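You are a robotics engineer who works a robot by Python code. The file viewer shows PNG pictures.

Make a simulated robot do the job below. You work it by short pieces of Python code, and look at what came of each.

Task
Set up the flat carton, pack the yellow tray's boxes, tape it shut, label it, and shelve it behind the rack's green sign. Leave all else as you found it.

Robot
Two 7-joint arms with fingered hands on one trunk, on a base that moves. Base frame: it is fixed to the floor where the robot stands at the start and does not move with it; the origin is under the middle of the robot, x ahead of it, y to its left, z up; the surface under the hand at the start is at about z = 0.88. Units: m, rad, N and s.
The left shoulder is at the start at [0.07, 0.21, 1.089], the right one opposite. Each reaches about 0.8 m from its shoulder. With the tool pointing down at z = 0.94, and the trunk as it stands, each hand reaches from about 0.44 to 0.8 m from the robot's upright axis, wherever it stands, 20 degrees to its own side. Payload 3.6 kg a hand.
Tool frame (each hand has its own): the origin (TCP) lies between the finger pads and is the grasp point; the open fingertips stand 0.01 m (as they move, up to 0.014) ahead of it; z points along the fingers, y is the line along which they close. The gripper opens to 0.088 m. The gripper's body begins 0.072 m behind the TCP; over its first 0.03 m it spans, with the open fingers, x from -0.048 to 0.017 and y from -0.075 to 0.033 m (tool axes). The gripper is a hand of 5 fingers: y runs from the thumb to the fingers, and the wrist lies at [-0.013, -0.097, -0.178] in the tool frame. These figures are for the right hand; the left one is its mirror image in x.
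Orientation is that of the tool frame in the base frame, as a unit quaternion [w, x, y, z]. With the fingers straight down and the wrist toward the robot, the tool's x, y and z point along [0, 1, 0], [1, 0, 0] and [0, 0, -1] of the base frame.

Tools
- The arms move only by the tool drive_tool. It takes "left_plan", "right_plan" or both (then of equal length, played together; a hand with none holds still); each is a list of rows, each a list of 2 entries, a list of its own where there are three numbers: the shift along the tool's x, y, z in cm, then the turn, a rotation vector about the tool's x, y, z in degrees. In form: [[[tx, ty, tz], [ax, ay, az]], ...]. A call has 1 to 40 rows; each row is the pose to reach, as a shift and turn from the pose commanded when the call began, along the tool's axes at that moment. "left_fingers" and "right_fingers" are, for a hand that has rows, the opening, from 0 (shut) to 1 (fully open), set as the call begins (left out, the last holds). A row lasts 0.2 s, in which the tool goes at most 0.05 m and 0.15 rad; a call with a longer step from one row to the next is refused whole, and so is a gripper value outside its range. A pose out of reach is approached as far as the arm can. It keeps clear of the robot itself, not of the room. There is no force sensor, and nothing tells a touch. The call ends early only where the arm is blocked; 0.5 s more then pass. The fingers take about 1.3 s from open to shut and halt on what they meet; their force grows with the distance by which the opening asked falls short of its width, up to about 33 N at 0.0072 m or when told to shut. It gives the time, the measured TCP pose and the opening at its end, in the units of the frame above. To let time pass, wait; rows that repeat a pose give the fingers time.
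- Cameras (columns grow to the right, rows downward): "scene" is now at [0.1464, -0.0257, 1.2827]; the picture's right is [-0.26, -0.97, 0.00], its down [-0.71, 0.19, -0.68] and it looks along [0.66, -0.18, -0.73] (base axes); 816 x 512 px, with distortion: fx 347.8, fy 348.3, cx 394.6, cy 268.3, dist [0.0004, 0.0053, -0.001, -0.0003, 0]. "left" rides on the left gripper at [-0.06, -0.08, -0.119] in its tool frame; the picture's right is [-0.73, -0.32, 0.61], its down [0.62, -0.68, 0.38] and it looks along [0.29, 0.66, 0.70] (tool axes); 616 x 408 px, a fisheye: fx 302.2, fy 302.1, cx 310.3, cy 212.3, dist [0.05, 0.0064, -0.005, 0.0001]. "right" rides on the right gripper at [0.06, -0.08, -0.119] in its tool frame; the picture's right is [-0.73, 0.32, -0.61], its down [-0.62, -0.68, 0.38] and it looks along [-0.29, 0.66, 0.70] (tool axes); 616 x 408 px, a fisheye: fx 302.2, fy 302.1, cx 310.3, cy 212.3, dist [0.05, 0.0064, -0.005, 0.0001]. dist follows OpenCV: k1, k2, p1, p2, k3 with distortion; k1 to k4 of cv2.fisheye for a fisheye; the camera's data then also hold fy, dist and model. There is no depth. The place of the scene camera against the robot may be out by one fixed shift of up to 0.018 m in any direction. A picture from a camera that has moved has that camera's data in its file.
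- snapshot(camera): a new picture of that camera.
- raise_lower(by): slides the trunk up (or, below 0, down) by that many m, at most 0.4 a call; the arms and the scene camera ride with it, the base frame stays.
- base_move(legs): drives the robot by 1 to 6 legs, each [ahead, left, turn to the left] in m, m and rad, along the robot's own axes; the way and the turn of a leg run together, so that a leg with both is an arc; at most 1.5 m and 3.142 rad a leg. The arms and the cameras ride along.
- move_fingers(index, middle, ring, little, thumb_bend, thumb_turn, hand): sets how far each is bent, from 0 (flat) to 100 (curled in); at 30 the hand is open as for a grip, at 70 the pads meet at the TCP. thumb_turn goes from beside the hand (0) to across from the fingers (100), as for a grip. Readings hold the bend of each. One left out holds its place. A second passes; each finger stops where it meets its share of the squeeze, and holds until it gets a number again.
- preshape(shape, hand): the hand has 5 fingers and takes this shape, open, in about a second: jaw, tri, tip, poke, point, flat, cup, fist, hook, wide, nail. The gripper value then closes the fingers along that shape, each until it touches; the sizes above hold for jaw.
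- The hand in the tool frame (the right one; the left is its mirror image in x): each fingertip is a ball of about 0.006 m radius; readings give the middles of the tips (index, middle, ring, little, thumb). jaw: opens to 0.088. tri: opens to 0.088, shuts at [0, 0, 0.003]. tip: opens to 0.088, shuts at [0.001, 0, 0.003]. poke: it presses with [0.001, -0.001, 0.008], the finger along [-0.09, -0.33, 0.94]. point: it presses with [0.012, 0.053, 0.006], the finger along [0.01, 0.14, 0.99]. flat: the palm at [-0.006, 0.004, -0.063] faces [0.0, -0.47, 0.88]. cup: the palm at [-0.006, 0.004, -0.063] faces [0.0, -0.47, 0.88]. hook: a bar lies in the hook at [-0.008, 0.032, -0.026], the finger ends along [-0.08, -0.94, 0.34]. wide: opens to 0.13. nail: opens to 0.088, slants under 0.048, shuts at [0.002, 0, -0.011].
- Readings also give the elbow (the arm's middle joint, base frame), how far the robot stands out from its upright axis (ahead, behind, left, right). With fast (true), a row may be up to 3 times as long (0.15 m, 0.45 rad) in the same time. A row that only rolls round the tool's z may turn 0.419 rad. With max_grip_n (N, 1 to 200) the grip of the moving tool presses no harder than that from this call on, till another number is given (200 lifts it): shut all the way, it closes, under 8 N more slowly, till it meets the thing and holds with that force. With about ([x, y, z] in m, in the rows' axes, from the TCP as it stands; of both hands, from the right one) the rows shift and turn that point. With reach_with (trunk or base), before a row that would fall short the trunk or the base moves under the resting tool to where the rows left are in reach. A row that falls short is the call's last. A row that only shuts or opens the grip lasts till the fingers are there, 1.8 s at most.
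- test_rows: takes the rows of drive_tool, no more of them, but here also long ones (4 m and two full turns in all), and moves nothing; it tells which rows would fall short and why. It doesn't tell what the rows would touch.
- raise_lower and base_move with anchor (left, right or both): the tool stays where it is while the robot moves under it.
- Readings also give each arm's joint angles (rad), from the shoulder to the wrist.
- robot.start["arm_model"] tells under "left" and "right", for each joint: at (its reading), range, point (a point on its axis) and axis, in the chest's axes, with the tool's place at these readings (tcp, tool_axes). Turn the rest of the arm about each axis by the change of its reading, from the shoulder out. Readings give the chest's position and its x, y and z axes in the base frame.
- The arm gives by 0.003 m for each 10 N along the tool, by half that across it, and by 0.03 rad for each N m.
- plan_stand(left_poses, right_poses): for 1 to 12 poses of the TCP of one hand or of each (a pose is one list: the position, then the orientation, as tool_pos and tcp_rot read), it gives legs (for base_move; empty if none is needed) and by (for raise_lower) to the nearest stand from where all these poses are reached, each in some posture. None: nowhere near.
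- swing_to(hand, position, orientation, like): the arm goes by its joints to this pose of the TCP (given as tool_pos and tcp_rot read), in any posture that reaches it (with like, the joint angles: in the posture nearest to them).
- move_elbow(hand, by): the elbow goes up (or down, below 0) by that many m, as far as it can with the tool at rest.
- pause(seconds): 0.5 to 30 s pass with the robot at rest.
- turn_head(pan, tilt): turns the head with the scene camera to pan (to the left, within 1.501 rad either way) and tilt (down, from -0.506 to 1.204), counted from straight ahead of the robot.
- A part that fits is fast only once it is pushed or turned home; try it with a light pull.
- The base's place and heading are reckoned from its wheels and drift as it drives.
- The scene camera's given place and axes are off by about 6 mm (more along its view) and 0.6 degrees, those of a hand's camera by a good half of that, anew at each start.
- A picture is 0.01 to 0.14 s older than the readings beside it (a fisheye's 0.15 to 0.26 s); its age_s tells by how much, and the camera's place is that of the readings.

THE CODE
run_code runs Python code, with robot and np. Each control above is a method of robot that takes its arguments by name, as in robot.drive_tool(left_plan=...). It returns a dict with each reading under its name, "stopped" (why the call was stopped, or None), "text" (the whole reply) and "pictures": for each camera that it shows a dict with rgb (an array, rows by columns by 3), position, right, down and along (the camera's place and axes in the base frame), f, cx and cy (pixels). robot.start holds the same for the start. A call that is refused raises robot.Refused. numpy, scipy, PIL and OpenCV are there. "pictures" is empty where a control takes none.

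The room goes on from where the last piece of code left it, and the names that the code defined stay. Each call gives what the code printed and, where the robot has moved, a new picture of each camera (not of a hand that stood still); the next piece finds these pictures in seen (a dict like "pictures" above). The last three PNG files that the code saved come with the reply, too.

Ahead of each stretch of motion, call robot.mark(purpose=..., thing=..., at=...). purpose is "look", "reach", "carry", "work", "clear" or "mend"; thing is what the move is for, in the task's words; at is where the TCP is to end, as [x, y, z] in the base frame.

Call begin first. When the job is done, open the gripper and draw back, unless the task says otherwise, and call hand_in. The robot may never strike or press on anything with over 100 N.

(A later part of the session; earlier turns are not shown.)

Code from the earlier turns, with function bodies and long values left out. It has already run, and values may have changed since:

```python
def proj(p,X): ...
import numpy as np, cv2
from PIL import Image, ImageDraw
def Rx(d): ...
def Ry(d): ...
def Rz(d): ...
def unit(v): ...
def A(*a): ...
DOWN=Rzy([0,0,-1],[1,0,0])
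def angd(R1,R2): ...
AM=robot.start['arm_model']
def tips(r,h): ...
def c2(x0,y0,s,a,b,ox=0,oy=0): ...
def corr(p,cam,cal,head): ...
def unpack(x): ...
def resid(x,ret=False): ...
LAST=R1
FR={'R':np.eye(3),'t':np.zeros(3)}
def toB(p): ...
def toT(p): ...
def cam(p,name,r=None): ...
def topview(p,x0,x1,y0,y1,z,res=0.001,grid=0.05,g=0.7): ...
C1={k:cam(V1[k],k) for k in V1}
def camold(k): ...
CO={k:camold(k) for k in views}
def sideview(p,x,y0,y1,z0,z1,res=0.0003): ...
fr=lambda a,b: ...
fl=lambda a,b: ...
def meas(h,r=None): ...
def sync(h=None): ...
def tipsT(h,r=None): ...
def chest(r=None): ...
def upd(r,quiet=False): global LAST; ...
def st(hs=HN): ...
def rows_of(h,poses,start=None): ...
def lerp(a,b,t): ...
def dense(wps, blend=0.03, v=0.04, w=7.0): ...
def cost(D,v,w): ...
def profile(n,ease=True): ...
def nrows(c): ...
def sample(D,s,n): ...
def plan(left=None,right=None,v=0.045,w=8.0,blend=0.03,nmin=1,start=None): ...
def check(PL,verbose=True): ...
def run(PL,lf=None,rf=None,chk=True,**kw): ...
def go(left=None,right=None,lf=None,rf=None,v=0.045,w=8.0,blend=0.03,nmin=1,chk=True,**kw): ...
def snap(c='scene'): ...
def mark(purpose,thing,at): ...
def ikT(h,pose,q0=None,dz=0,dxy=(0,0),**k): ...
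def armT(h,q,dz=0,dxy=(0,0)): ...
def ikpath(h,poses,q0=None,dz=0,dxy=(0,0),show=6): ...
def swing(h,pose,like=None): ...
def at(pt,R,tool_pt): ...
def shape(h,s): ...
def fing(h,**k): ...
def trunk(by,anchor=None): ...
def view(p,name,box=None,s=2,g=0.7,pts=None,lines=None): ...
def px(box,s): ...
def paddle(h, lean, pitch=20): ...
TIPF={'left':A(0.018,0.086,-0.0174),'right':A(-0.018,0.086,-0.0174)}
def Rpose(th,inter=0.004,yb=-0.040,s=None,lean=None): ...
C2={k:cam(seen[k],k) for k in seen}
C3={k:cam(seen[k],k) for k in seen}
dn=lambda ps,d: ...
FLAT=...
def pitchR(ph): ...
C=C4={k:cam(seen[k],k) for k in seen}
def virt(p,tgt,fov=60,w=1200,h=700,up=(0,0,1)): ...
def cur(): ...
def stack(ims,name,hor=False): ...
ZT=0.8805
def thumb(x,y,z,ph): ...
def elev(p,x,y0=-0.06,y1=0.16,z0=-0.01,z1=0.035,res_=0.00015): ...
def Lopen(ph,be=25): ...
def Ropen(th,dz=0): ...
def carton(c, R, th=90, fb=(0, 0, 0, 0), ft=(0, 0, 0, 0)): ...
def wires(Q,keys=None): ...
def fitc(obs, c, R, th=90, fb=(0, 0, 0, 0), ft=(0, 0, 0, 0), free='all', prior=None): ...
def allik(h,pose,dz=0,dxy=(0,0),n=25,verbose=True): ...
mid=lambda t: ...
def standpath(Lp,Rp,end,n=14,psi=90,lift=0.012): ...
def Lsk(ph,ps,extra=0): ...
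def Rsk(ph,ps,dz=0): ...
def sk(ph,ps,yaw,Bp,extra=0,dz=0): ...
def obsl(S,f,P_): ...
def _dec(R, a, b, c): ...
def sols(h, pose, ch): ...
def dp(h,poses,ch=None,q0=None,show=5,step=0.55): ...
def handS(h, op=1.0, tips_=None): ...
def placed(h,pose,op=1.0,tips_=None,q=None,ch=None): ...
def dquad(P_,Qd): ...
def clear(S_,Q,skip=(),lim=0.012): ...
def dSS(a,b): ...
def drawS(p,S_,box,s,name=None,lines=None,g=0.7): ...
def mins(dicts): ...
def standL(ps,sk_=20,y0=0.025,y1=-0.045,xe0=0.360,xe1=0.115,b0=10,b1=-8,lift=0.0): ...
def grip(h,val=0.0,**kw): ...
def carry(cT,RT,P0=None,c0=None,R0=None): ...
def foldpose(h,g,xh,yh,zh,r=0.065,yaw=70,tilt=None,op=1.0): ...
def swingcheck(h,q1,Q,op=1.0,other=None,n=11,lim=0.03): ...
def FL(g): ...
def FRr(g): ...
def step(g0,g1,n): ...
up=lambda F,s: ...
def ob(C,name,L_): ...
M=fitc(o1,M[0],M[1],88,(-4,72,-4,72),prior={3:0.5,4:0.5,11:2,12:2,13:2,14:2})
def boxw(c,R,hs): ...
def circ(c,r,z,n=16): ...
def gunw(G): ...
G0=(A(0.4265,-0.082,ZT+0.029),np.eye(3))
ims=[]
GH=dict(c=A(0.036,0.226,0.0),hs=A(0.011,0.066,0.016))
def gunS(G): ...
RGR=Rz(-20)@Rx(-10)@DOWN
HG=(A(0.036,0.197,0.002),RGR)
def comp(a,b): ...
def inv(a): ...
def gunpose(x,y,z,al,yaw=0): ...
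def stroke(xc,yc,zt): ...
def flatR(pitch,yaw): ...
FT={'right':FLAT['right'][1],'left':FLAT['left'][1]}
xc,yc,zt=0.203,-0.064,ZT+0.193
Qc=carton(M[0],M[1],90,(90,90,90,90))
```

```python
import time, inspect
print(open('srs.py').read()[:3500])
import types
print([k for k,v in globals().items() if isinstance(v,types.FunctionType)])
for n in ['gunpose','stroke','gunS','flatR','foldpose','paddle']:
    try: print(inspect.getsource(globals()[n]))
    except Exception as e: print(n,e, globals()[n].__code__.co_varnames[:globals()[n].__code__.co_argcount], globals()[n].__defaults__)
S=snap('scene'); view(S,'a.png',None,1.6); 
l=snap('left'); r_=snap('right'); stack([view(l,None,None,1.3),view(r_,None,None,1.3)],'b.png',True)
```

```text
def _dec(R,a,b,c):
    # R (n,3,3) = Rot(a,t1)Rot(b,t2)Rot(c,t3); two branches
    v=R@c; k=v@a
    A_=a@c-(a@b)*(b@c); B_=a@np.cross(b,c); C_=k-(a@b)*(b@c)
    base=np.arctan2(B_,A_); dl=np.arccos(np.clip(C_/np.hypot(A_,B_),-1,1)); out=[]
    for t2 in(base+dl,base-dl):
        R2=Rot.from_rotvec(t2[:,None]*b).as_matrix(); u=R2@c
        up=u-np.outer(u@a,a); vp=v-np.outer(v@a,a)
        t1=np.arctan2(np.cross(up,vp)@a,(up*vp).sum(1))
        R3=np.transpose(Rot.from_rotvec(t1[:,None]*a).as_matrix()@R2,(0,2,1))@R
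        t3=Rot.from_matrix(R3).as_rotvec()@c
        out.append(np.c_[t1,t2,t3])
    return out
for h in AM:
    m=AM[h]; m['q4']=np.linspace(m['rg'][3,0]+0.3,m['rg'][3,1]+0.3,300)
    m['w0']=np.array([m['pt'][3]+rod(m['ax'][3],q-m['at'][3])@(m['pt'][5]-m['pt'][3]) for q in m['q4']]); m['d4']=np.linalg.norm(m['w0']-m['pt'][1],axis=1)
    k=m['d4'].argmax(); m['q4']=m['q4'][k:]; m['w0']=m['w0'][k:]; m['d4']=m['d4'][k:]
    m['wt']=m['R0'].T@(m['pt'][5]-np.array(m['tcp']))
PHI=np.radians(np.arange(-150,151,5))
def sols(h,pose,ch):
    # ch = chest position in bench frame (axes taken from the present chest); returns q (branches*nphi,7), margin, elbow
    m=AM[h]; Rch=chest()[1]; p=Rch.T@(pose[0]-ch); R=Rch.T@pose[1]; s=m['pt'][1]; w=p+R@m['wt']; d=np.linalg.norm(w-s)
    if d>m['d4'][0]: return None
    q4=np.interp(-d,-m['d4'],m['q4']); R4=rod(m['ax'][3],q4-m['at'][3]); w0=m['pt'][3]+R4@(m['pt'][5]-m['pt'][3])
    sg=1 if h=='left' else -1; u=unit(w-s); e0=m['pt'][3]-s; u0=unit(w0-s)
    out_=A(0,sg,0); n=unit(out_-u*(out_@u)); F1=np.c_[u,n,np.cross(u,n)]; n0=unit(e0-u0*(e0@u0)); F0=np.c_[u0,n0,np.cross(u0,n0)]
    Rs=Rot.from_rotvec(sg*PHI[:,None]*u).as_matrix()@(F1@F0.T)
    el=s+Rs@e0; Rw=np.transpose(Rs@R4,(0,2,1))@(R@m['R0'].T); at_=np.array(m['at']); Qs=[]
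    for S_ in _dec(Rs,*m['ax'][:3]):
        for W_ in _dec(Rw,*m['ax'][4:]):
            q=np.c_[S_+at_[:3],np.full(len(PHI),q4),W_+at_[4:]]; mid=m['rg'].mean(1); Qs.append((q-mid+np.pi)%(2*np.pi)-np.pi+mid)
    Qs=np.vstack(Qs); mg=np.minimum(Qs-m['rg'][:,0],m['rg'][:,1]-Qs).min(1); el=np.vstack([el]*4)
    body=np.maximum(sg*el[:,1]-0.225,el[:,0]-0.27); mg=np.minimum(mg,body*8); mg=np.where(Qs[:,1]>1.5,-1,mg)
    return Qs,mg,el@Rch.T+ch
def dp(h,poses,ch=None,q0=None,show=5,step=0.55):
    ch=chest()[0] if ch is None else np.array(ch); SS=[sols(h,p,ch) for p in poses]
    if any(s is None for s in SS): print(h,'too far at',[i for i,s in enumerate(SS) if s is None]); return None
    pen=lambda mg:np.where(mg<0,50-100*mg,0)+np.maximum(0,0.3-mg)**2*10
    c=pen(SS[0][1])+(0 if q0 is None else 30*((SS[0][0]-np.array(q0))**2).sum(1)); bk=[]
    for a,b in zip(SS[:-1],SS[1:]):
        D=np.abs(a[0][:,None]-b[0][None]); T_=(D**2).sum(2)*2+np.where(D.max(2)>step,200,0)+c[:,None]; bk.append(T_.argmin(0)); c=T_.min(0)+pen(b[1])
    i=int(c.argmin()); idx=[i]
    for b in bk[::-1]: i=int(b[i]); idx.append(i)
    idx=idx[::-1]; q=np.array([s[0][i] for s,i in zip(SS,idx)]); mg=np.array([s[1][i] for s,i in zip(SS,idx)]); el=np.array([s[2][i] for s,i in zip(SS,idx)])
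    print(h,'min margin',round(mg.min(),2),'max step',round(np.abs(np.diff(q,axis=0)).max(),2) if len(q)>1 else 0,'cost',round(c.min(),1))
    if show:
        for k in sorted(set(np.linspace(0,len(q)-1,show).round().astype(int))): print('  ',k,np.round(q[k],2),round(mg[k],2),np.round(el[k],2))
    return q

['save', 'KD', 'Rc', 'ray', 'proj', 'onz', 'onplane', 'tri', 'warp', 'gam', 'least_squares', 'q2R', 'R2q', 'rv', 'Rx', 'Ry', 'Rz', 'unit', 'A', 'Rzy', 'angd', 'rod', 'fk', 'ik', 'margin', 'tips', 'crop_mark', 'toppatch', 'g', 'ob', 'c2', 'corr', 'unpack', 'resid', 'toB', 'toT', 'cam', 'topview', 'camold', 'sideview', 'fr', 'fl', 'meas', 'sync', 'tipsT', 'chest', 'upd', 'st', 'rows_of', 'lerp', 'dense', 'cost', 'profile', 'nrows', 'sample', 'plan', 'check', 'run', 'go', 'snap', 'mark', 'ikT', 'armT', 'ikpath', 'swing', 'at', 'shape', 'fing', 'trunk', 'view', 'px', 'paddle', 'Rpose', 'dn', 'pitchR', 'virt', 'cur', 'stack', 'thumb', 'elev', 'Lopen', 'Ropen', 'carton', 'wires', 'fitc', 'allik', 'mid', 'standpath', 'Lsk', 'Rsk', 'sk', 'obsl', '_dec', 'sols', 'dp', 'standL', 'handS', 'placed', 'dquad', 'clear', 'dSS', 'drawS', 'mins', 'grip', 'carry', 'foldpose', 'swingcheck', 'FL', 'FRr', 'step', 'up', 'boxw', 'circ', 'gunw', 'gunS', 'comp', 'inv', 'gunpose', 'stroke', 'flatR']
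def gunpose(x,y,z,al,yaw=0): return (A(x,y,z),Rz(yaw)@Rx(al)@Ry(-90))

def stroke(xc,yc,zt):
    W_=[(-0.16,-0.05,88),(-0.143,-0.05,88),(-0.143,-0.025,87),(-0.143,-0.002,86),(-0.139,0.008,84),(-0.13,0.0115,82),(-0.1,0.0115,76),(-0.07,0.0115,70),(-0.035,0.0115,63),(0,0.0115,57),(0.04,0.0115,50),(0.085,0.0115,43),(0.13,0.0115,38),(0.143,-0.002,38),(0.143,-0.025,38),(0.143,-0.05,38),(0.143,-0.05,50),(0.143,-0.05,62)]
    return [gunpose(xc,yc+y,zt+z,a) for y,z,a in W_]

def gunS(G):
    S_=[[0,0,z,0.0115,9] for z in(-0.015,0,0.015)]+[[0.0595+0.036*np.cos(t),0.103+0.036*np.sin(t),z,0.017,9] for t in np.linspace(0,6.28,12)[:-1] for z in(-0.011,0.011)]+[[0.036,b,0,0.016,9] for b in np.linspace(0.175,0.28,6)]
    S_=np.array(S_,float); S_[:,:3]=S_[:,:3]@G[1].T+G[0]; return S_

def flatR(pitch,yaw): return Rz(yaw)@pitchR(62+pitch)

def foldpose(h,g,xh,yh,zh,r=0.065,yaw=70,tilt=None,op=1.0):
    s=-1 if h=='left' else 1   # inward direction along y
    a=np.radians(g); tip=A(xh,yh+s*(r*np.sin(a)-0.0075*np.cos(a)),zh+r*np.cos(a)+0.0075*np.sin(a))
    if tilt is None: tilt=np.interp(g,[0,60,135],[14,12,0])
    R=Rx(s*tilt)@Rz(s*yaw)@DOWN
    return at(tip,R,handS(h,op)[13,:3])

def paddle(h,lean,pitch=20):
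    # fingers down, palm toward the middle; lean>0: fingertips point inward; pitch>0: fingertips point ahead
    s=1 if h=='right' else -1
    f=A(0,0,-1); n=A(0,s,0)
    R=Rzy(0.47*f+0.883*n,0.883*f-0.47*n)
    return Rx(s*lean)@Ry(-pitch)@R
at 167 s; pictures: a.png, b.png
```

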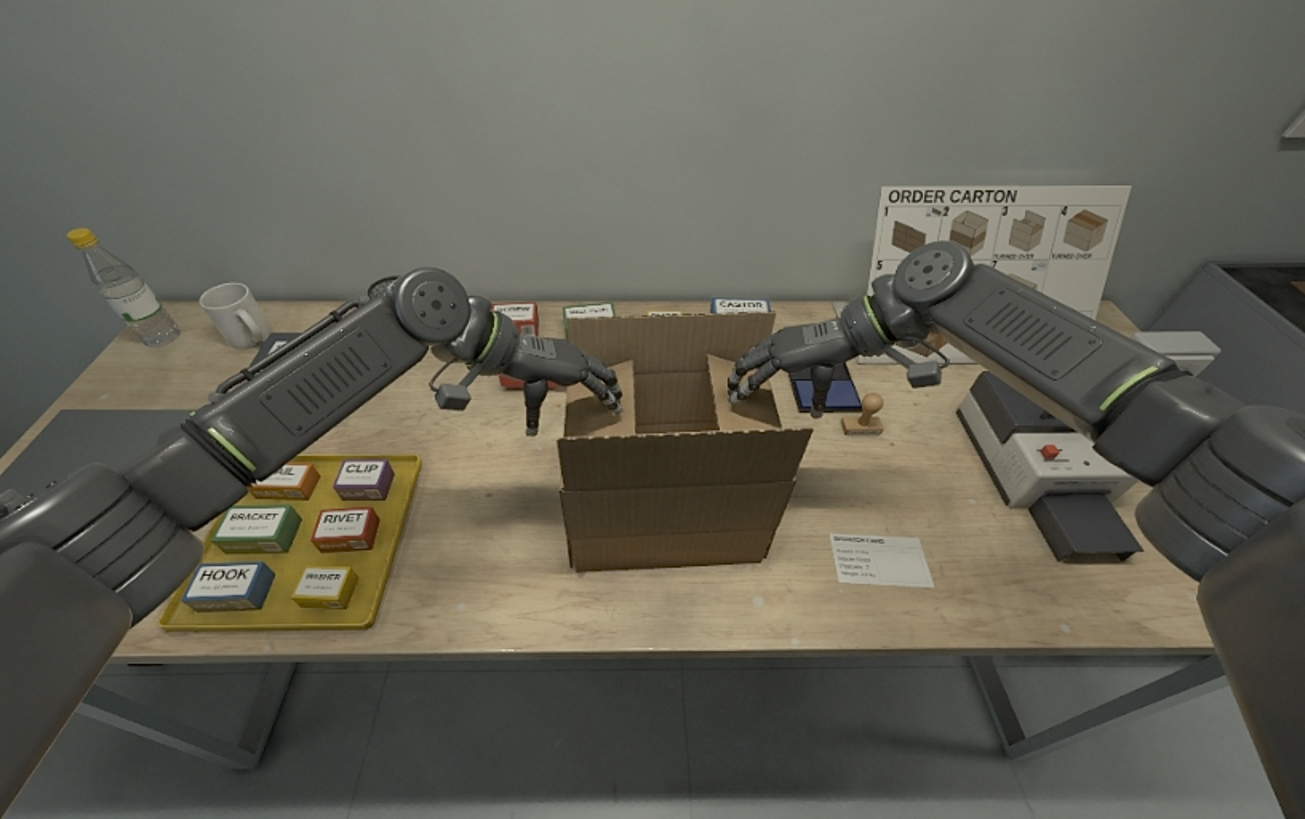

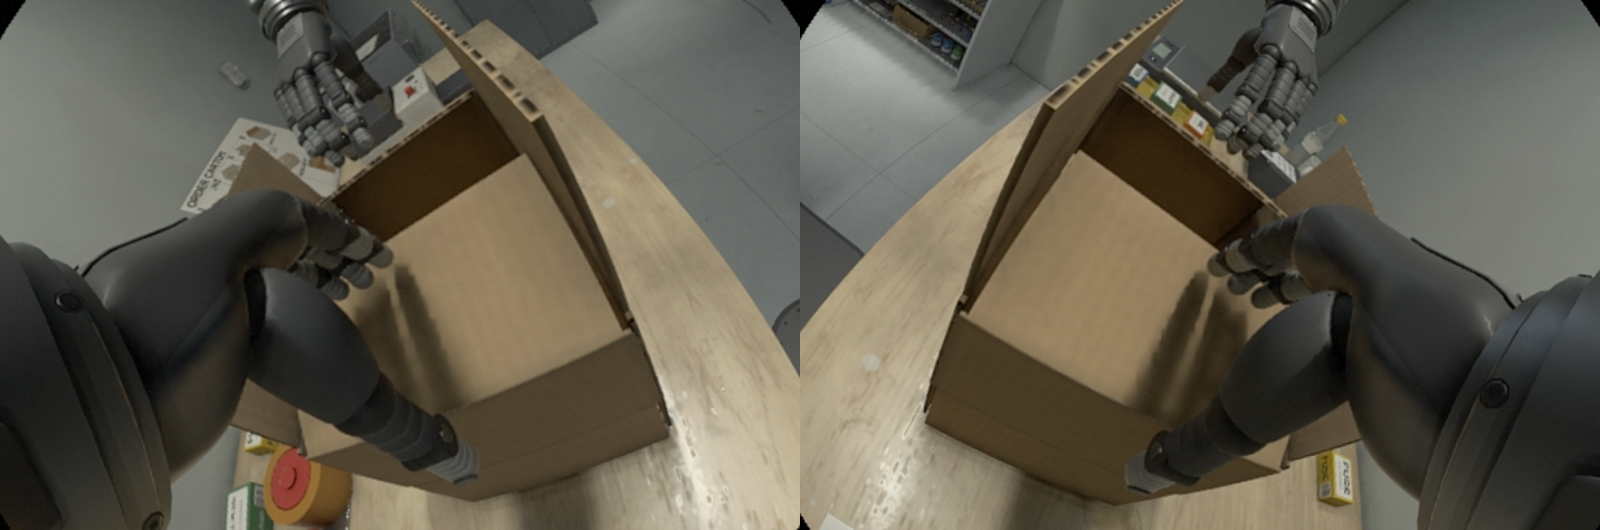

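```python
print(LAST['text'][:2500])
print(chest()); print(FR)
print('FLAT',FLAT,'FT',FT,'TIPF',TIPF); print('HG',HG,'G0',G0,'GH',GH)
for h in AM: print(h,np.round(AM[h]['rg'],2).tolist(), np.round(AM[h]['pt'],3).tolist(), AM[h]['d4'][0])
print(M)
import os; print(os.listdir('.'))
```

```text
clock: 162.2
left_tool_pos: [0.5949, -0.1269, 1.1057]
left_tcp_rot: [0.089, 0.943, 0.321, 0.011]
left_width: 0.0857
left_shape: jaw
left_bend: [31.0, 30.0, 30.0, 32.0, 30.0, 97.0]
left_fingertips: [[-0.005, 0.048, 0.001], [0.01, 0.0486, 0.0043], [0.0229, 0.0511, 0.0001], [0.0363, 0.0474, -0.0146], [0.0003, -0.0497, 0.0013]]
left_joint angles: [0.976, 0.506, -1.005, 1.325, 1.602, -1.061, -0.81]
left_elbow: [0.2384, 0.0222, 1.2544]
right_tool_pos: [0.7097, -0.3327, 1.1066]
right_tcp_rot: [-0.023, -0.154, 0.984, 0.085]
right_width: 0.0815
right_shape: jaw
right_bend: [30.0, 30.0, 30.0, 32.0, 34.0, 97.0]
right_fingertips: [[0.0058, 0.0502, 0.0026], [-0.0091, 0.05, 0.003], [-0.0226, 0.0516, 0.0013], [-0.0357, 0.0482, -0.0162], [0.0001, -0.0499, 0.0006]]
right_joint angles: [1.192, 0.665, -1.3, 1.028, 2.107, -1.169, -1.34]
right_elbow: [0.5309, -0.6263, 1.3098]
left joints allow a turn about the tool's z of: [0.698, -3.142]
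right joints allow a turn about the tool's z of: [0.873, -0.349]
trunk travel left (down, up): [-0.934, 0.006]
robot x, y, heading: [0.091, -0.4114, 0.422]
stands out: [0.651, 0.267, 0.416, 0.446]
chest position: [0.0961, -0.4083, 1.3972]
chest axes: [[0.914, 0.4057, -0.0036], [-0.4057, 0.914, 0.0003], [0.0034, 0.0012, 1.0]]
head pan, tilt: [0.0, 0.848]
(array([-0.3858,  0.0045,  1.3972]), array([[ 0.9999,  0.0116,  0.0036],
       [-0.0116,  0.9999, -0.0003],
       [-0.0036,  0.0003,  1.    ]]))
{'R': array([[ 0.9093, -0.4162,  0.    ],
       [ 0.4162,  0.9093,  0.    ],
       [ 0.    ,  0.    ,  1.    ]]), 't': array([ 0.4488, -0.2518,  0.    ])}
FLAT {'left': array([[-0.0097,  0.0785, -0.0178],
       [ 0.0092,  0.0886, -0.0154],
       [ 0.027 ,  0.0835, -0.0194],
       [ 0.0472,  0.0648, -0.0318],
       [-0.0348,  0.0474, -0.0394]]), 'right': array([[ 0.0097,  0.0785, -0.0178],
       [-0.0092,  0.0886, -0.0154],
       [-0.027 ,  0.0835, -0.0194],
       [-0.0472,  0.0648, -0.0318],
       [ 0.0348,  0.0474, -0.0394]])} FT {'right': array([-0.0092,  0.0886, -0.0154]), 'left': array([ 0.0092,  0.0886, -0.0154])} TIPF {'left': array([ 0.018 ,  0.086 , -0.0174]), 'right': array([-0.018 ,  0.086 , -0.0174])}
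HG (array([0.036, 0.197, 0.002]), array([[ 0.3368,  0.9397, -0.0594],
       [ 0.9254, -0.342 , -0.1632],
       [-0.1736,  0.    , -0.9848]])) G0 (array([ 0.4265, -0.082 ,  0.9095]), array([[1., 0., 0.],
       [0., 1., 0.],
       [0., 0., 1.]])) GH {'c': array([0.036, 0.226, 0.   ]), 'hs': array([0.011, 0.066, 0.016])}
left [[-1.15, 2.97], [-0.4, 2.57], [-2.57, 2.57], [0.03, 2.51], [-2.86, 2.86], [-1.41, 1.41], [-3.0, 3.0]] [[0.067, 0.143, 0.0], [0.067, 0.211, 0.0], [0.136, 0.261, 0.035], [0.314, 0.352, 0.12], [0.376, 0.28, 0.142], [0.458, 0.102, 0.166], [0.492, 0.102, 0.122]] 0.5992633103685233
right [[-1.15, 2.97], [-0.4, 2.57], [-2.57, 2.57], [0.03, 2.51], [-2.86, 2.86], [-1.41, 1.41], [-3.0, 3.0]] [[0.067, -0.142, 0.0], [0.067, -0.21, 0.0], [0.086, -0.282, 0.054], [0.156, -0.444, 0.179], [0.245, -0.404, 0.173], [0.396, -0.284, 0.128], [0.429, -0.284, 0.084]] 0.5992795541128068
(array([ 0.2027, -0.064 ,  1.0223]), array([[ 0.0563,  0.9984, -0.0074],
       [-0.9984,  0.0564,  0.0042],
       [ 0.0046,  0.0071,  1.    ]]), np.float64(87.46269532889143), array([-2.2898, 67.8832, -4.8411, 68.4335]), array([0.081, 0.   , 0.   , 0.   ]))
['cart.py', 'now.json', '.link', '.new', 'coll.py', 'a.png', '.mark', 'c.png', 'kin.py', '.shown', 'printed.txt', 'pics', 'srs.py', 'tools.py', 'b.png']
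at 167 s; pictures: none, as the robot has not moved
```

```python
src='''
PH2=np.radians(np.arange(-120,121,8))
def rodv(u,t):
    # u (n,3) or (3,), t (n,)
    u=np.broadcast_to(u,(len(t),3)); K=np.zeros((len(t),3,3)); K[:,0,1]=-u[:,2];K[:,0,2]=u[:,1];K[:,1,0]=u[:,2];K[:,1,2]=-u[:,0];K[:,2,0]=-u[:,1];K[:,2,1]=u[:,0]
    return np.eye(3)+np.sin(t)[:,None,None]*K+(1-np.cos(t))[:,None,None]*(K@K)
def dec2(R,a,b,c):
    v=R@c; k=v@a; A_=a@c-(a@b)*(b@c); B_=a@np.cross(b,c); C_=k-(a@b)*(b@c)
    base=np.arctan2(B_,A_); dl=np.arccos(np.clip(C_/np.hypot(A_,B_),-1,1)); out=[]
    e=unit(np.cross(c,b)); f=np.cross(c,e)
    for t2 in(base+dl,base-dl):
        R2=rodv(b,t2); u=R2@c; up=u-np.outer(u@a,a); vp=v-np.outer(v@a,a)
        t1=np.arctan2(np.cross(up,vp)@a,(up*vp).sum(1)); w=np.einsum('nji,nj->ni',rodv(a,t1)@R2,R@e)
        out.append(np.c_[t1,t2,np.arctan2(w@f,w@e)])
    return out
def vs(h,poses,stand,wb=-1):
    # stand=(x,y,yaw deg,chest z); returns q (N,P,7), margin (N,P), elbow (N,P,3), wrist (N,3)
    m=AM[h]; Rch=Rz(stand[2]); ch=A(stand[0],stand[1],stand[3]); N=len(poses); P=len(PH2)
    p=(np.array([x[0] for x in poses])-ch)@Rch; R=Rch.T@np.array([x[1] for x in poses]); s=m['pt'][1]; w=p+R@m['wt']; d=np.linalg.norm(w-s,axis=1)
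    over=d-m['d4'][0]; q4=np.interp(-d,-m['d4'],m['q4']); R4=rodv(m['ax'][3],q4-m['at'][3]); w0=m['pt'][3]+R4@(m['pt'][5]-m['pt'][3])
    sg=1 if h=='left' else -1; nz=lambda v:v/np.linalg.norm(v,axis=1)[:,None]; u=nz(w-s); e0=m['pt'][3]-s; u0=nz(w0-s); o=A(0,sg,0)
    n=nz(o-u*(u@o)[:,None]); n0=nz(e0-u0*(u0@e0)[:,None]); F=np.stack([u,n,np.cross(u,n)],2)@np.transpose(np.stack([u0,n0,np.cross(u0,n0)],2),(0,2,1))
    rp=lambda X:np.repeat(X,P,0); Rs=rodv(rp(u),sg*np.tile(PH2,N))@rp(F); el=s+Rs@e0
    Rw=np.transpose(Rs@rp(R4),(0,2,1))@rp(R@m['R0'].T); at_=np.array(m['at']); mid=m['rg'].mean(1); wr=lambda q,sl:(q+at_[sl]-mid[sl]+np.pi)%(2*np.pi)-np.pi+mid[sl]
    S1,S2=[wr(x,slice(0,3)) for x in dec2(Rs,*m['ax'][:3])]; S_=np.where((np.abs(S1[:,1])<np.abs(S2[:,1]))[:,None],S1,S2)
    W1,W2=[wr(x,slice(4,7)) for x in dec2(Rw,*m['ax'][4:])]; W_=np.where((W1[:,1]*wb>0)[:,None],W1,W2)
    q=np.c_[S_,rp(q4),W_]; mg=np.minimum(q-m['rg'][:,0],m['rg'][:,1]-q).min(1)
    mg=np.minimum(mg,np.maximum(sg*el[:,1]-0.225,el[:,0]-0.27)*8); mg=np.minimum(mg,rp(-over*25))
    return q.reshape(N,P,7),mg.reshape(N,P),(el@Rch.T+ch).reshape(N,P,3),w@Rch.T+ch
def stnow():
    c,R=chest(); return (c[0],c[1],np.degrees(np.arctan2(R[1,0],R[0,0])),c[2])
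def best(h,poses,stand,wb=-1):
    q,mg,el,w=vs(h,poses,stand,wb); i=mg.argmax(1); k=np.arange(len(i)); return q[k,i],mg[k,i],el[k,i],w
_HS={}
def hs(h,pose,op=1.0,tips_=None,el=None,key=None):
    kk=(h,op,key)
    if key is None and tips_ is not None: S_=handS(h,op,tips_).copy()
    else:
        if kk not in _HS: _HS[kk]=handS(h,op,tips_)
        S_=_HS[kk].copy()
    S_[:,:3]=S_[:,:3]@pose[1].T+pose[0]
    if el is not None:
        w=pose[0]+pose[1]@AM[h]['wt']; S_=np.vstack([S_,[[*(w+(el-w)*t),0.045 if t<0.8 else 0.06,8] for t in np.linspace(0.12,1,8)]])
    return S_
'''
open('vs.py','w').write(src); exec(src)
t=time.time(); q,mg,el,w=vs('left',[meas('left')],stnow()); print(time.time()-t)
i=np.linalg.norm(el[0]-toT(LAST['left_elbow']),axis=1).argmin(); print(np.round(q[0,i],2),LAST['left_joint angles'])
q,mg,el,w=vs('right',[meas('right')],stnow()); i=np.linalg.norm(el[0]-toT(LAST['right_elbow']),axis=1).argmin(); print(np.round(q[0,i],2),LAST['right_joint angles'])
xc,yc,zt=0.2027,-0.064,ZT+0.193
GS=stroke(xc,yc,zt)
for wb in(-1,1):
  for stand in [(-0.32,-0.04,0,1.39),(-0.39,0,0,1.39),(-0.39,0,0,1.25),(-0.27,0,0,1.39)]:
    t=time.time(); q,mg,el,w=best('left',[comp(G,HG) for G in GS],stand,wb); print(wb,stand,np.round(mg,2))
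print(time.time()-t)
q,mg,el,w=best('left',[comp(G,HG) for G in GS],(-0.32,-0.04,0,1.39)); print(np.round(np.c_[q,el,w],2))
```

```text
0.005869626998901367
[ 0.94  0.48 -0.93  1.31  1.55 -1.11 -0.82] [0.976, 0.506, -1.005, 1.325, 1.602, -1.061, -0.81]
[ 1.16  0.64 -1.22  1.01  2.05 -1.21 -1.33] [1.192, 0.665, -1.3, 1.028, 2.107, -1.169, -1.34]
-1 (-0.32, -0.04, 0, 1.39) [0.3  0.31 0.32 0.33 0.35 0.38 0.37 0.37 0.27 0.23 0.25 0.33 0.44 0.49 0.54 0.6  0.44 0.32]
-1 (-0.39, 0, 0, 1.39) [0.16 0.22 0.24 0.26 0.31 0.37 0.54 0.59 0.59 0.53 0.52 0.56 0.64 0.68 0.73 0.79 0.65 0.55]
-1 (-0.39, 0, 0, 1.25) [0.17 0.23 0.24 0.26 0.3  0.36 0.55 0.63 0.57 0.48 0.43 0.43 0.48 0.5  0.51 0.54 0.47 0.43]
-1 (-0.27, 0, 0, 1.39) [0.17 0.17 0.18 0.19 0.2  0.23 0.23 0.23 0.18 0.1  0.08 0.14 0.23 0.27 0.33 0.39 0.24 0.13]
1 (-0.32, -0.04, 0, 1.39) [ 0.06  0.04  0.08  0.11  0.07  0.01 -0.19 -0.16  0.1   0.23  0.25  0.33  0.44  0.49  0.54  0.6   0.44  0.32]
1 (-0.39, 0, 0, 1.39) [ 0.03  0.07  0.1   0.12  0.11  0.04 -0.16 -0.15  0.07  0.28  0.52  0.56  0.64  0.68  0.73  0.79  0.65  0.55]
1 (-0.39, 0, 0, 1.25) [0.17 0.23 0.24 0.26 0.3  0.28 0.21 0.14 0.12 0.21 0.38 0.43 0.48 0.5  0.51 0.54 0.47 0.43]
1 (-0.27, 0, 0, 1.39) [ 0.05  0.05  0.1   0.12  0.13  0.12 -0.02 -0.15 -0.02  0.1   0.08  0.14  0.23  0.27  0.33  0.39  0.24  0.13]
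0.005038261413574219
[[ 1.43 -0.1  -1.75  1.62  0.14 -1.12 -0.13  0.05  0.11  1.34  0.03 -0.17  1.29]
 [ 1.53 -0.06 -1.85  1.68  0.17 -1.11 -0.01  0.05  0.12  1.37  0.03 -0.16  1.29]
 [ 1.72 -0.08 -1.93  1.72  0.26 -1.08  0.14  0.05  0.12  1.42  0.03 -0.15  1.32]
 [ 1.8  -0.07 -1.93  1.75  0.31 -1.07  0.18  0.05  0.12  1.45  0.03 -0.15  1.34]
 [ 1.83 -0.03 -1.94  1.8   0.29 -1.06  0.23  0.05  0.13  1.46  0.03 -0.13  1.35]
 [ 1.95 -0.02 -2.04  1.86  0.27 -1.03  0.41  0.04  0.14  1.49  0.03 -0.12  1.35]
 [ 2.05  0.08 -2.19  2.02  0.09 -1.05  0.71  0.03  0.17  1.52  0.03 -0.06  1.34]
 [ 0.73  0.3  -0.96  2.15  0.04 -1.01 -0.75 -0.04  0.24  1.18  0.03 -0.    1.33]
 [ 0.42  0.3  -0.63  2.24  0.21 -0.87 -1.04 -0.11  0.24  1.13  0.03  0.06  1.31]
 [ 0.19  0.19 -0.31  2.28  0.53 -0.82 -1.41 -0.17  0.22  1.1   0.03  0.12  1.29]
 [ 0.07  0.17 -0.05  2.26  0.91 -0.78 -1.67 -0.2   0.22  1.09  0.03  0.18  1.27]
 [-0.01  0.27  0.12  2.19  1.32 -0.71 -1.86 -0.23  0.25  1.09  0.03  0.25  1.24]
 [-0.02  0.23  0.31  2.08  1.6  -0.82 -2.03 -0.23  0.25  1.09  0.03  0.3   1.22]
 [-0.04  0.25  0.33  2.03  1.68 -0.83 -2.11 -0.24  0.26  1.09  0.03  0.32  1.21]
 [-0.07  0.25  0.31  1.98  1.75 -0.81 -2.22 -0.24  0.26  1.09  0.03  0.32  1.18]
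 [-0.12  0.36  0.22  1.91  1.95 -0.69 -2.4  -0.26  0.29  1.1   0.03  0.32  1.16]
 [-0.07  0.32  0.19  2.07  1.51 -0.75 -2.14 -0.24  0.27  1.1   0.03  0.28  1.21]
 [-0.    0.26  0.11  2.2   1.12 -0.88 -1.97 -0.22  0.25  1.09  0.03  0.24  1.24]]
at 167 s; pictures: none, as the robot has not moved
```

```python
print(sorted(os.listdir('pics'))[-12:], len(os.listdir('pics')))
cams=[(k,v) for k,v in globals().items() if isinstance(v,dict) and 'rgb' in v]
gc=A(0.47,0.04,ZT+0.03)
for k,v in cams:
    try: print(k,v['rgb'].shape,np.round(v['position'],2),np.round(proj(v,gc)[0]),round(np.linalg.norm(v['position']-gc),2))
    except Exception as e: print(k,e)
for k in ['C1','C2','C3','C4','CO']:
    v=globals()[k]; print(k,type(v), list(v.keys()) if isinstance(v,dict) else '')
    if isinstance(v,dict) and 'rgb' not in v:
        for c,p in v.items(): print('  ',c,np.round(p['position'],2),np.round(proj(p,gc)[0]),round(np.linalg.norm(p['position']-gc),2))
```

```text
['216_left.json', '216_left.png', '216_right.json', '216_right.png', '216_scene.json', '216_scene.png', '217_scene.json', '217_scene.png', '218_left.json', '218_left.png', '219_right.json', '219_right.png'] 328
p (408, 616, 3) [0.14 0.24 1.19] [361.  94.] 0.48
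V (420, 760, 3) [0.14 0.24 1.19] [535. 168.] 0.48
p1 (408, 616, 3) [-0.02  0.03  1.01] [206. 430.] 0.51
p2 (408, 616, 3) [-0.04  0.04  0.89] [437. 236.] 0.52
S (512, 816, 3) [-0.25 -0.01  1.58] [373. 233.] 0.98
Sob (512, 816, 3) [-0.25 -0.01  1.45] [372. 195.] 0.9
S0 (512, 816, 3) [-0.25 -0.01  1.45] [371. 195.] 0.9
r_ (408, 616, 3) [ 0.13 -0.27  1.21] [365. 279.] 0.55
l (408, 616, 3) [0.11 0.14 1.21] [240. 381.] 0.48
C1 <class 'dict'> ['scene', 'right', 'left']
   scene [-0.25 -0.    1.45] [372. 195.] 0.9
   right [ 0.03 -0.21  1.34] [156.  61.] 0.66
   left [0.09 0.03 1.37] [383. 175.] 0.6
C2 <class 'dict'> ['scene', 'right', 'left']
   scene [-0.25 -0.01  1.44] [372. 194.] 0.9
   right [ 0.19 -0.35  1.12] [123. 151.] 0.52
   left [0.18 0.34 1.12] [484. 110.] 0.47
C3 <class 'dict'> ['scene', 'right', 'left']
   scene [-0.25 -0.01  1.45] [372. 195.] 0.9
   right [ 0.19 -0.22  1.2 ] [130. 125.] 0.48
   left [0.18 0.33 1.08] [507. 107.] 0.44
C4 <class 'dict'> ['scene', 'right', 'left']
   scene [-0.25 -0.    1.45] [372. 195.] 0.9
   right [ 0.25 -0.03  1.1 ] [274.  -6.] 0.29
   left [0.17 0.35 1.14] [478. 101.] 0.49
CO <class 'dict'> ['s0', 'sl', 'sc', 'r0', 'l0', 's1', 'r1', 'l1']
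   s0 [-0.19  0.32  1.27] [297. 146.] 0.81
   sl [-0.16  0.4   1.29] [679. 285.] 0.82
   sc [-0.2   0.29  1.32] [181. 360.] 0.82
   r0 [-0.01  0.04  1.16] [215.   6.] 0.54
   l0 [0.14 0.24 1.19] [361.  94.] 0.48
   s1 [-0.25 -0.    1.45] [372. 195.] 0.9
   r1 [ 0.03 -0.21  1.34] [156.  61.] 0.66
   l1 [0.09 0.03 1.37] [383. 175.] 0.6
at 167 s; pictures: none, as the robot has not moved
```

```python
ims=[]
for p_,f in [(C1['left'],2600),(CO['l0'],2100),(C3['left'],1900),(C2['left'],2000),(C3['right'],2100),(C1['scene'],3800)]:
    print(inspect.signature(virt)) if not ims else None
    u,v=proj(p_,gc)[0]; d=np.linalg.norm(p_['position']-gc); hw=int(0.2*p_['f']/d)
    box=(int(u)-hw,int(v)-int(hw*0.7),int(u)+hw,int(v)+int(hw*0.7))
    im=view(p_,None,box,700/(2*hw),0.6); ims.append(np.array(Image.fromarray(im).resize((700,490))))
Image.fromarray(np.vstack([np.hstack(ims[:2]),np.hstack(ims[2:4]),np.hstack(ims[4:])])).save('a.png')
```

```text
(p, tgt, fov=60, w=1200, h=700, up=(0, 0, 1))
at 167 s; pictures: a.png
```

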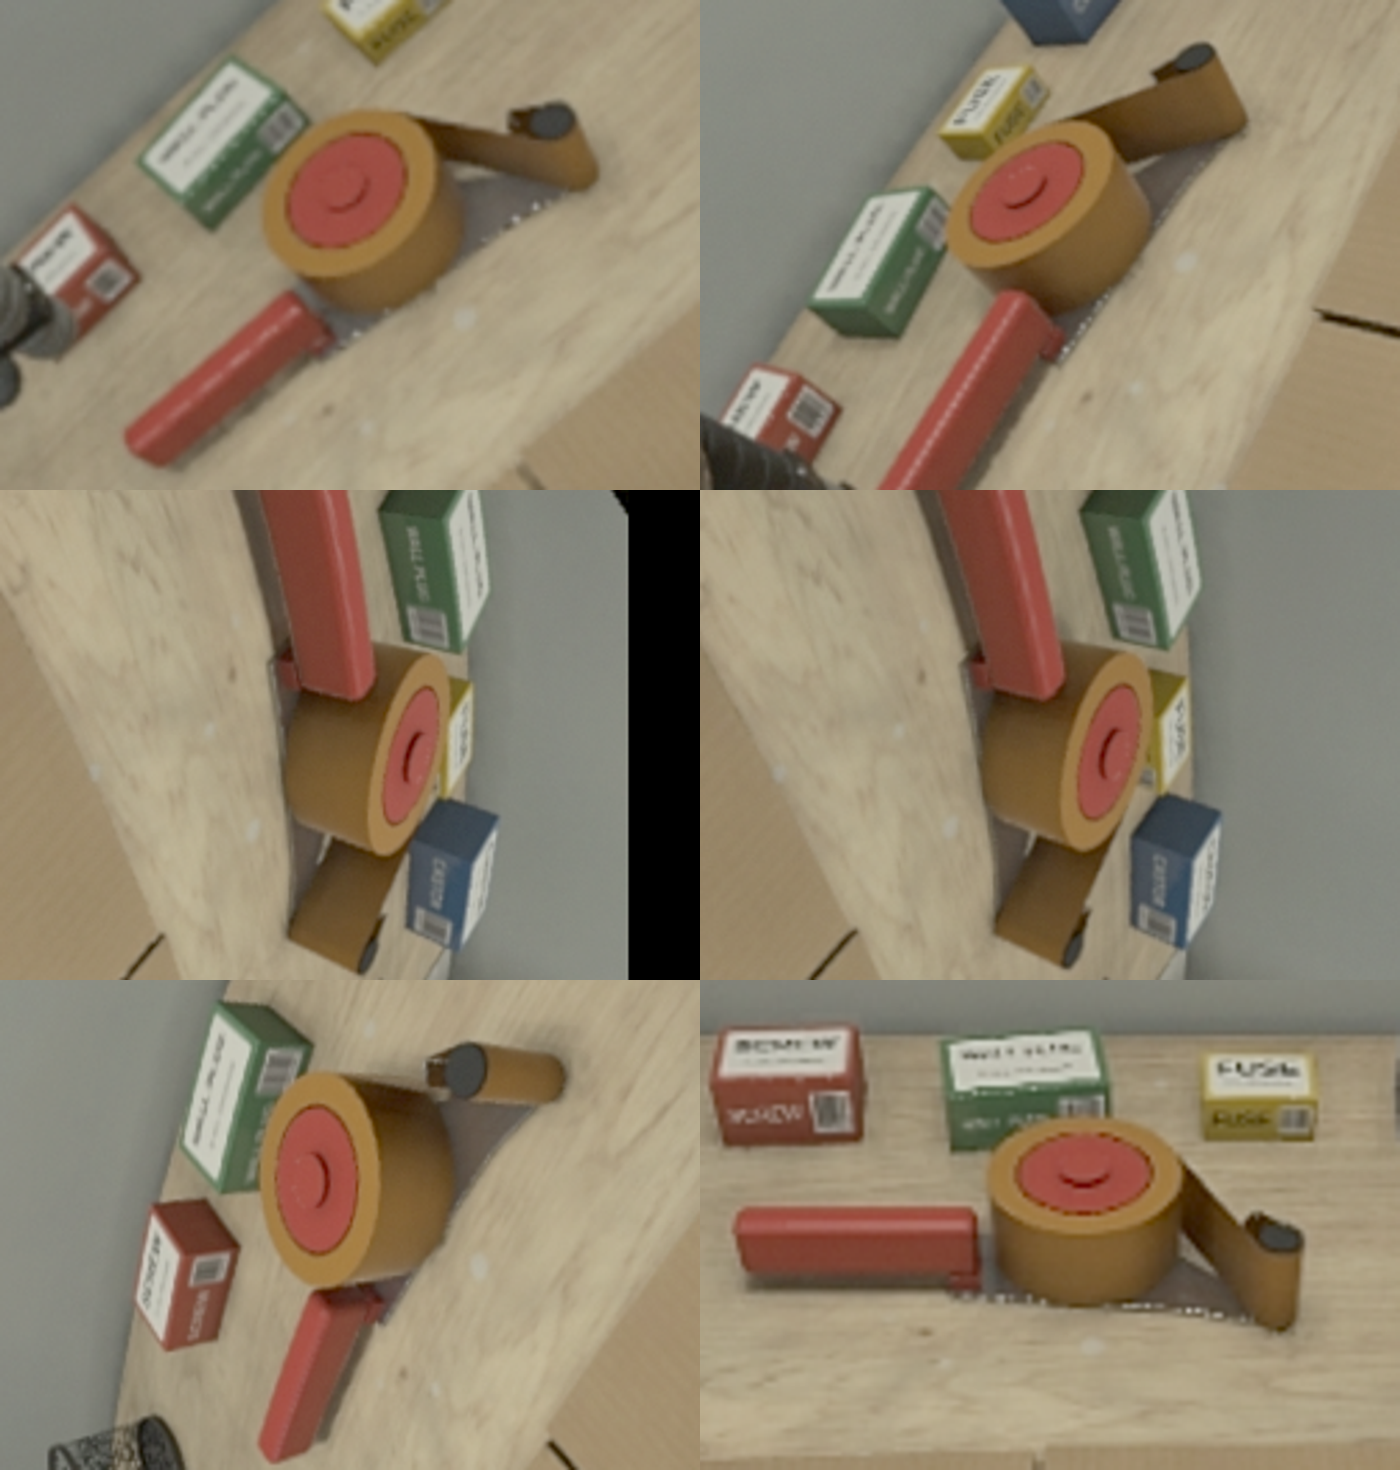

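```python
PALM={'left':A(0.006,0.004,-0.063),'right':A(-0.006,0.004,-0.063)}
def mmpath(mg,k=2):
    # max-min path over swivel index
    c=mg[0].copy(); bk=[]; P=mg.shape[1]; I=np.arange(P); ok=np.abs(I[:,None]-I[None])<=k
    for m_ in mg[1:]:
        T_=np.where(ok,c[:,None]-1e-3*np.abs(I[:,None]-I[None]),-9); bk.append(T_.argmax(0)); c=np.minimum(T_.max(0),m_)
    i=int(c.argmax()); idx=[i]
    for b in bk[::-1]: i=int(b[i]); idx.append(i)
    return np.array(idx[::-1]),c.max()
def pathq(h,poses,stand,k=2):
    q,mg,el,w=vs(h,poses,stand); idx,m=mmpath(mg,k); n=np.arange(len(idx)); return m,q[n,idx],mg[n,idx],el[n,idx],w
def HGp(gam_=0,pit=28,b0=0.21,u=0.008):
    R=Rz(gam_)@pitchR(90-pit); n=A(0,-0.47,0.883); uu=A(0,0.883,0.47)
    return at(A(0.036,b0,0),R,PALM['left']+u*uu+0.016*n)
import itertools
res=[]
for gm,pit in [(0,28),(-15,28),(-30,28),(0,15),(-15,15),(-30,15),('jaw',0)]:
    H=HG if gm=='jaw' else HGp(gm,pit); PS=[comp(G,H) for G in GS]; o=[]
    for stand in itertools.product([-0.47,-0.43,-0.39,-0.35,-0.31,-0.27],[-0.15,-0.08,0,0.08],[-15,0,15],[1.1,1.2,1.3,1.39]):
        o.append((round(pathq('left',PS,stand)[0],2),stand))
    o.sort(reverse=True); print(gm,pit,o[:4]); print('     near:',[x for x in o if x[1][0]>=-0.31 and x[1][2]==0][:3])
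    P_=comp(G0,H); print('     pick wrist',np.round(P_[0]+P_[1]@AM['left']['wt'],3),[ (s,round(best('left',[P_],s)[1][0],2)) for s in [(-0.27,0,0,1.15),(-0.31,0,0,1.15),(-0.31,0,0,1.05),(-0.27,0,0,1.25)]])
```

```text
0 28 [(np.float64(0.64), (-0.39, 0, -15, 1.1)), (np.float64(0.6), (-0.43, 0, -15, 1.1)), (np.float64(0.56), (-0.31, -0.08, 0, 1.1)), (np.float64(0.54), (-0.35, -0.08, -15, 1.1))]
     near: [(np.float64(0.56), (-0.31, -0.08, 0, 1.1)), (np.float64(0.45), (-0.27, -0.15, 0, 1.1)), (np.float64(0.44), (-0.31, -0.08, 0, 1.2))]
     pick wrist [0.311 0.135 0.98 ] [((-0.27, 0, 0, 1.15), np.float64(0.7)), ((-0.31, 0, 0, 1.15), np.float64(0.35)), ((-0.31, 0, 0, 1.05), np.float64(0.7)), ((-0.27, 0, 0, 1.25), np.float64(0.33))]
-15 28 [(np.float64(0.59), (-0.39, 0, -15, 1.1)), (np.float64(0.55), (-0.35, 0, -15, 1.1)), (np.float64(0.54), (-0.43, 0, -15, 1.1)), (np.float64(0.49), (-0.31, -0.08, 0, 1.1))]
     near: [(np.float64(0.49), (-0.31, -0.08, 0, 1.1)), (np.float64(0.48), (-0.27, -0.08, 0, 1.1)), (np.float64(0.4), (-0.31, -0.08, 0, 1.2))]
     pick wrist [0.318 0.173 0.98 ] [((-0.27, 0, 0, 1.15), np.float64(0.7)), ((-0.31, 0, 0, 1.15), np.float64(0.29)), ((-0.31, 0, 0, 1.05), np.float64(0.75)), ((-0.27, 0, 0, 1.25), np.float64(0.27))]
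-30 28 [(np.float64(0.53), (-0.35, 0, -15, 1.1)), (np.float64(0.53), (-0.39, 0, -15, 1.1)), (np.float64(0.5), (-0.35, 0, -15, 1.2)), (np.float64(0.46), (-0.31, 0, -15, 1.1))]
     near: [(np.float64(0.44), (-0.27, -0.08, 0, 1.1)), (np.float64(0.43), (-0.31, -0.08, 0, 1.1)), (np.float64(0.38), (-0.27, -0.08, 0, 1.2))]
     pick wrist [0.335 0.209 0.98 ] [((-0.27, 0, 0, 1.15), np.float64(0.7)), ((-0.31, 0, 0, 1.15), np.float64(-0.08)), ((-0.31, 0, 0, 1.05), np.float64(0.43)), ((-0.27, 0, 0, 1.25), np.float64(-0.07))]
0 15 [(np.float64(0.73), (-0.43, -0.08, -15, 1.1)), (np.float64(0.7), (-0.47, -0.08, -15, 1.1)), (np.float64(0.64), (-0.35, -0.15, 0, 1.1)), (np.float64(0.63), (-0.43, 0, -15, 1.2))]
     near: [(np.float64(0.5), (-0.31, -0.15, 0, 1.1)), (np.float64(0.46), (-0.31, -0.08, 0, 1.1)), (np.float64(0.43), (-0.31, -0.08, 0, 1.3))]
     pick wrist [0.331 0.135 1.012] [((-0.27, 0, 0, 1.15), np.float64(0.72)), ((-0.31, 0, 0, 1.15), np.float64(0.1)), ((-0.31, 0, 0, 1.05), np.float64(0.47)), ((-0.27, 0, 0, 1.25), np.float64(0.24))]
-15 15 [(np.float64(0.64), (-0.43, -0.08, -15, 1.1)), (np.float64(0.63), (-0.39, -0.08, -15, 1.1)), (np.float64(0.62), (-0.47, -0.08, -15, 1.1)), (np.float64(0.61), (-0.43, 0, -15, 1.2))]
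     near: [(np.float64(0.56), (-0.31, -0.15, 0, 1.1)), (np.float64(0.51), (-0.31, -0.08, 0, 1.1)), (np.float64(0.42), (-0.31, -0.15, 0, 1.2))]
     pick wrist [0.337 0.168 1.012] [((-0.27, 0, 0, 1.15), np.float64(0.7)), ((-0.31, 0, 0, 1.15), np.float64(0.03)), ((-0.31, 0, 0, 1.05), np.float64(0.41)), ((-0.27, 0, 0, 1.25), np.float64(0.18))]
-30 15 [(np.float64(0.61), (-0.39, -0.08, -15, 1.1)), (np.float64(0.57), (-0.43, -0.08, -15, 1.1)), (np.float64(0.55), (-0.39, -0.08, -15, 1.2)), (np.float64(0.55), (-0.43, 0, -15, 1.2))]
     near: [(np.float64(0.51), (-0.31, -0.08, 0, 1.1)), (np.float64(0.51), (-0.31, -0.15, 0, 1.1)), (np.float64(0.48), (-0.27, -0.15, 0, 1.1))]
     pick wrist [0.352 0.199 1.012] [((-0.27, 0, 0, 1.15), np.float64(0.68)), ((-0.31, 0, 0, 1.15), np.float64(-0.29)), ((-0.31, 0, 0, 1.05), np.float64(0.08)), ((-0.27, 0, 0, 1.25), np.float64(-0.12))]
jaw 0 [(np.float64(0.64), (-0.47, -0.15, -15, 1.1)), (np.float64(0.6), (-0.47, -0.15, -15, 1.2)), (np.float64(0.59), (-0.43, -0.15, 0, 1.3)), (np.float64(0.59), (-0.43, -0.15, 0, 1.2))]
     near: [(np.float64(0.35), (-0.31, -0.15, 0, 1.1)), (np.float64(0.31), (-0.31, -0.08, 0, 1.1)), (np.float64(0.24), (-0.27, -0.15, 0, 1.1))]
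     pick wrist [0.386 0.189 1.084] [((-0.27, 0, 0, 1.15), np.float64(0.15)), ((-0.31, 0, 0, 1.15), np.float64(-0.84)), ((-0.31, 0, 0, 1.05), np.float64(-0.78)), ((-0.27, 0, 0, 1.25), np.float64(-0.33))]
at 167 s; pictures: none, as the robot has not moved
```

```python
CUR=np.array([[-0.006,0.012,-0.02],[0.009,0.012,-0.018],[0.023,0.012,-0.02],[0.036,0.012,-0.026],[-0.04,0.035,-0.045]])  # left tips, rough, curled round the handle
QC=carton(A(xc,yc,1.022),M[1],90,(90,90,90,90),(0,0,0,0))
def Rhold(yr,yaw,pitch,xr=0.03,roll=0,dz=0,xc_=None,yc_=None,zt_=None):
    R=Rz(yaw)@Ry(pitch)@Rx(roll)@pitchR(62)
    return at(A((xc if xc_ is None else xc_)+xr,(yc if yc_ is None else yc_)+yr,(zt if zt_ is None else zt_)+0.006+dz),R,FT['right'])
print(angd(Rhold(0,20,15)[1],flatR(15,20)))
H=HGp(-10,24); PS=[comp(G,H) for G in GS]; PK=comp(G0,H)
out=[]
for stand in itertools.product([-0.33,-0.31,-0.29],[-0.12,-0.08,-0.04,0],[-15,-7,0],[1.08,1.14,1.2,1.28]):
    m,q,mg,el,w=pathq('left',PS,stand)
    if m<0.25: continue
    qk,mk,ek,wk=vs('left',[PK],stand); 
    if mk.max()<0.2: continue
    cl=[min(list(clear(hs('left',PK,1.0,CUR,e,'cur'),QC,('table',),lim=0.1).values())) if mm>0.2 else -1 for e,mm in zip(ek[0],mk[0])]
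    for yr,yw,pt in itertools.product([-0.02,0.02],[10,25,40],[12,20]):
        RH=Rhold(yr,yw,pt); qr,mr,er,wr=best('right',[RH],stand)
        if mr[0]<0.25: continue
        SR=hs('right',RH,1.0,FLAT['right'],er[0],'flat')
        d=min(dSS(np.vstack([hs('left',PS[k],1.0,CUR,el[k],'cur'),gunS(GS[k])]),SR) for k in (0,1,3,5,6,7))
        out.append((round(min(m,mk.max(),mr[0],d[0]*12,max(cl)*20),2),stand,(yr,yw,pt),round(m,2),round(mk.max(),2),round(max(cl),3),round(mr[0],2),d))
out.sort(key=lambda x:-x[0])
for o in out[:25]: print(str(o).replace('np.float64',''))
```

```text
1.6617684005529346e-15
(0.04, (-0.33, -0.12, -15, 1.08), (0.02, 10, 12), (0.49), (0.99), 0.002, (0.28), (0.022, 'forearm', 'wrist'))
(0.04, (-0.33, -0.12, -15, 1.08), (0.02, 25, 12), (0.49), (0.99), 0.002, (0.49), (0.017, 'gun', 'little'))
(0.04, (-0.33, -0.12, -15, 1.14), (0.02, 10, 12), (0.43), (0.91), 0.002, (0.29), (0.021, 'forearm', 'wrist'))
(0.04, (-0.33, -0.12, -15, 1.14), (0.02, 25, 12), (0.43), (0.91), 0.002, (0.48), (0.017, 'gun', 'little'))
(0.04, (-0.33, -0.12, -15, 1.2), (0.02, 10, 12), (0.37), (0.52), 0.002, (0.26), (0.007, 'forearm', 'wrist'))
(0.04, (-0.33, -0.12, -15, 1.2), (0.02, 25, 12), (0.37), (0.52), 0.002, (0.48), (0.017, 'gun', 'little'))
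(0.04, (-0.33, -0.12, -7, 1.08), (0.02, 10, 12), (0.52), (0.72), 0.002, (0.3), (0.024, 'forearm', 'wrist'))
(0.04, (-0.33, -0.12, -7, 1.08), (0.02, 25, 12), (0.52), (0.72), 0.002, (0.45), (0.017, 'gun', 'little'))
(0.04, (-0.33, -0.12, -7, 1.14), (0.02, 10, 12), (0.44), (0.41), 0.002, (0.32), (0.024, 'forearm', 'wrist'))
(0.04, (-0.33, -0.12, -7, 1.14), (0.02, 25, 12), (0.44), (0.41), 0.002, (0.48), (0.017, 'gun', 'little'))
(0.04, (-0.33, -0.08, -15, 1.08), (0.02, 10, 12), (0.49), (0.98), 0.002, (0.31), (0.029, 'forearm', 'wrist'))
(0.04, (-0.33, -0.08, -15, 1.08), (0.02, 25, 12), (0.49), (0.98), 0.002, (0.47), (0.017, 'gun', 'little'))
(0.04, (-0.33, -0.08, -15, 1.14), (0.02, 10, 12), (0.41), (0.95), 0.002, (0.4), (0.029, 'forearm', 'wrist'))
(0.04, (-0.33, -0.08, -15, 1.14), (0.02, 10, 20), (0.41), (0.95), 0.002, (0.38), (0.003, 'forearm', 'wrist'))
(0.04, (-0.33, -0.08, -15, 1.14), (0.02, 25, 12), (0.41), (0.95), 0.002, (0.58), (0.017, 'gun', 'little'))
(0.04, (-0.33, -0.08, -15, 1.2), (0.02, 10, 12), (0.36), (0.65), 0.002, (0.36), (0.025, 'forearm', 'wrist'))
(0.04, (-0.33, -0.08, -15, 1.2), (0.02, 25, 12), (0.36), (0.65), 0.002, (0.56), (0.017, 'gun', 'little'))
(0.04, (-0.33, -0.08, -7, 1.08), (0.02, 10, 12), (0.59), (0.82), 0.002, (0.29), (0.018, 'forearm', 'wrist'))
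(0.04, (-0.33, -0.08, -7, 1.08), (0.02, 25, 12), (0.59), (0.82), 0.002, (0.51), (0.017, 'gun', 'little'))
(0.04, (-0.33, -0.08, -7, 1.14), (0.02, 10, 12), (0.51), (0.51), 0.002, (0.33), (0.026, 'forearm', 'wrist'))
(0.04, (-0.33, -0.08, -7, 1.14), (0.02, 25, 12), (0.51), (0.51), 0.002, (0.46), (0.017, 'gun', 'little'))
(0.04, (-0.33, -0.08, 0, 1.08), (0.02, 10, 12), (0.57), (0.22), 0.002, (0.35), (0.021, 'forearm', 'wrist'))
(0.04, (-0.33, -0.08, 0, 1.08), (0.02, 25, 12), (0.57), (0.22), 0.002, (0.4), (0.017, 'gun', 'little'))
(0.04, (-0.33, -0.04, -15, 1.08), (0.02, 10, 12), (0.46), (0.92), 0.002, (0.32), (0.031, 'gun', 'little'))
(0.04, (-0.33, -0.04, -15, 1.08), (0.02, 10, 20), (0.46), (0.92), 0.002, (0.35), (0.003, 'forearm', 'wrist'))
at 167 s; pictures: none, as the robot has not moved
```

```python
stand=(-0.33,-0.06,-7,1.12)
for gm,pit,b0 in [(-10,24,0.21),(-10,24,0.225),(-20,24,0.21),(-15,24,0.22),(-15,18,0.22),(0,24,0.235),(-5,24,0.23)]:
    H=HGp(gm,pit,b0); PK=comp(G0,H); qk,mk,ek,wk=vs('left',[PK],stand); 
    i=[j for j in range(len(PH2)) if mk[0,j]>0.3]
    print(gm,pit,b0,np.round(wk[0],3),'phi',np.degrees(PH2[i[0]]).round(),np.degrees(PH2[i[-1]]).round())
    j=mk[0].argmax(); print('   ',np.round(qk[0,j],2),np.round(ek[0,j],2),{k:v for k,v in clear(hs('left',PK,1.0,CUR,ek[0,j],'cur'),QC,lim=0.03).items() if k[0] in('w2','w3','t2','t3','table')})
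print(np.round(QC['w3'],3))
```

```text
-10 24 0.21 [0.32 0.16 0.99] phi -120.0 32.0
    [ 1.02  0.4  -0.65  0.8   0.63 -0.58  0.14] [0.03 0.21 0.99] {('t2', 'camera'): 0.028, ('table', 'middle'): 0.002}
-10 24 0.225 [0.32  0.175 0.99 ] phi -120.0 32.0
    [ 0.99  0.38 -0.5   0.8   0.61 -0.61  0.01] [0.03 0.21 0.98] {('table', 'middle'): 0.002}
-20 24 0.21 [0.328 0.184 0.99 ] phi -120.0 24.0
    [ 1.02  0.06  0.42  0.7   0.34 -0.81 -0.79] [0.04 0.14 0.98] {('w3', 'forearm'): 0.027, ('t3', 'forearm'): 0.028, ('table', 'middle'): 0.002}
-15 24 0.22 [0.323 0.182 0.99 ] phi -120.0 32.0
    [ 0.99  0.34 -0.36  0.75  0.71 -0.64 -0.26] [0.03 0.2  0.98] {('table', 'middle'): 0.002}
-15 18 0.22 [0.332 0.18  1.005] phi -120.0 32.0
    [ 1.08  0.01  0.55  0.68  0.06 -0.86 -0.67] [0.04 0.13 1.  ] {('w3', 'forearm'): 0.015, ('t3', 'forearm'): 0.02, ('table', 'middle'): -0.0}
0 24 0.235 [0.317 0.16  0.99 ] phi -120.0 32.0
    [ 1.01  0.41 -0.64  0.84  0.36 -0.64  0.45] [0.03 0.22 0.99] {('table', 'middle'): 0.002}
-5 24 0.23 [0.318 0.167 0.99 ] phi -120.0 32.0
    [ 1.01  0.42 -0.64  0.82  0.51 -0.6   0.28] [0.03 0.22 0.99] {('table', 'middle'): 0.002}
[[0.286 0.071 0.975]
 [0.106 0.061 0.974]
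 [0.105 0.061 1.068]
 [0.285 0.071 1.069]]
at 167 s; pictures: none, as the robot has not moved
```

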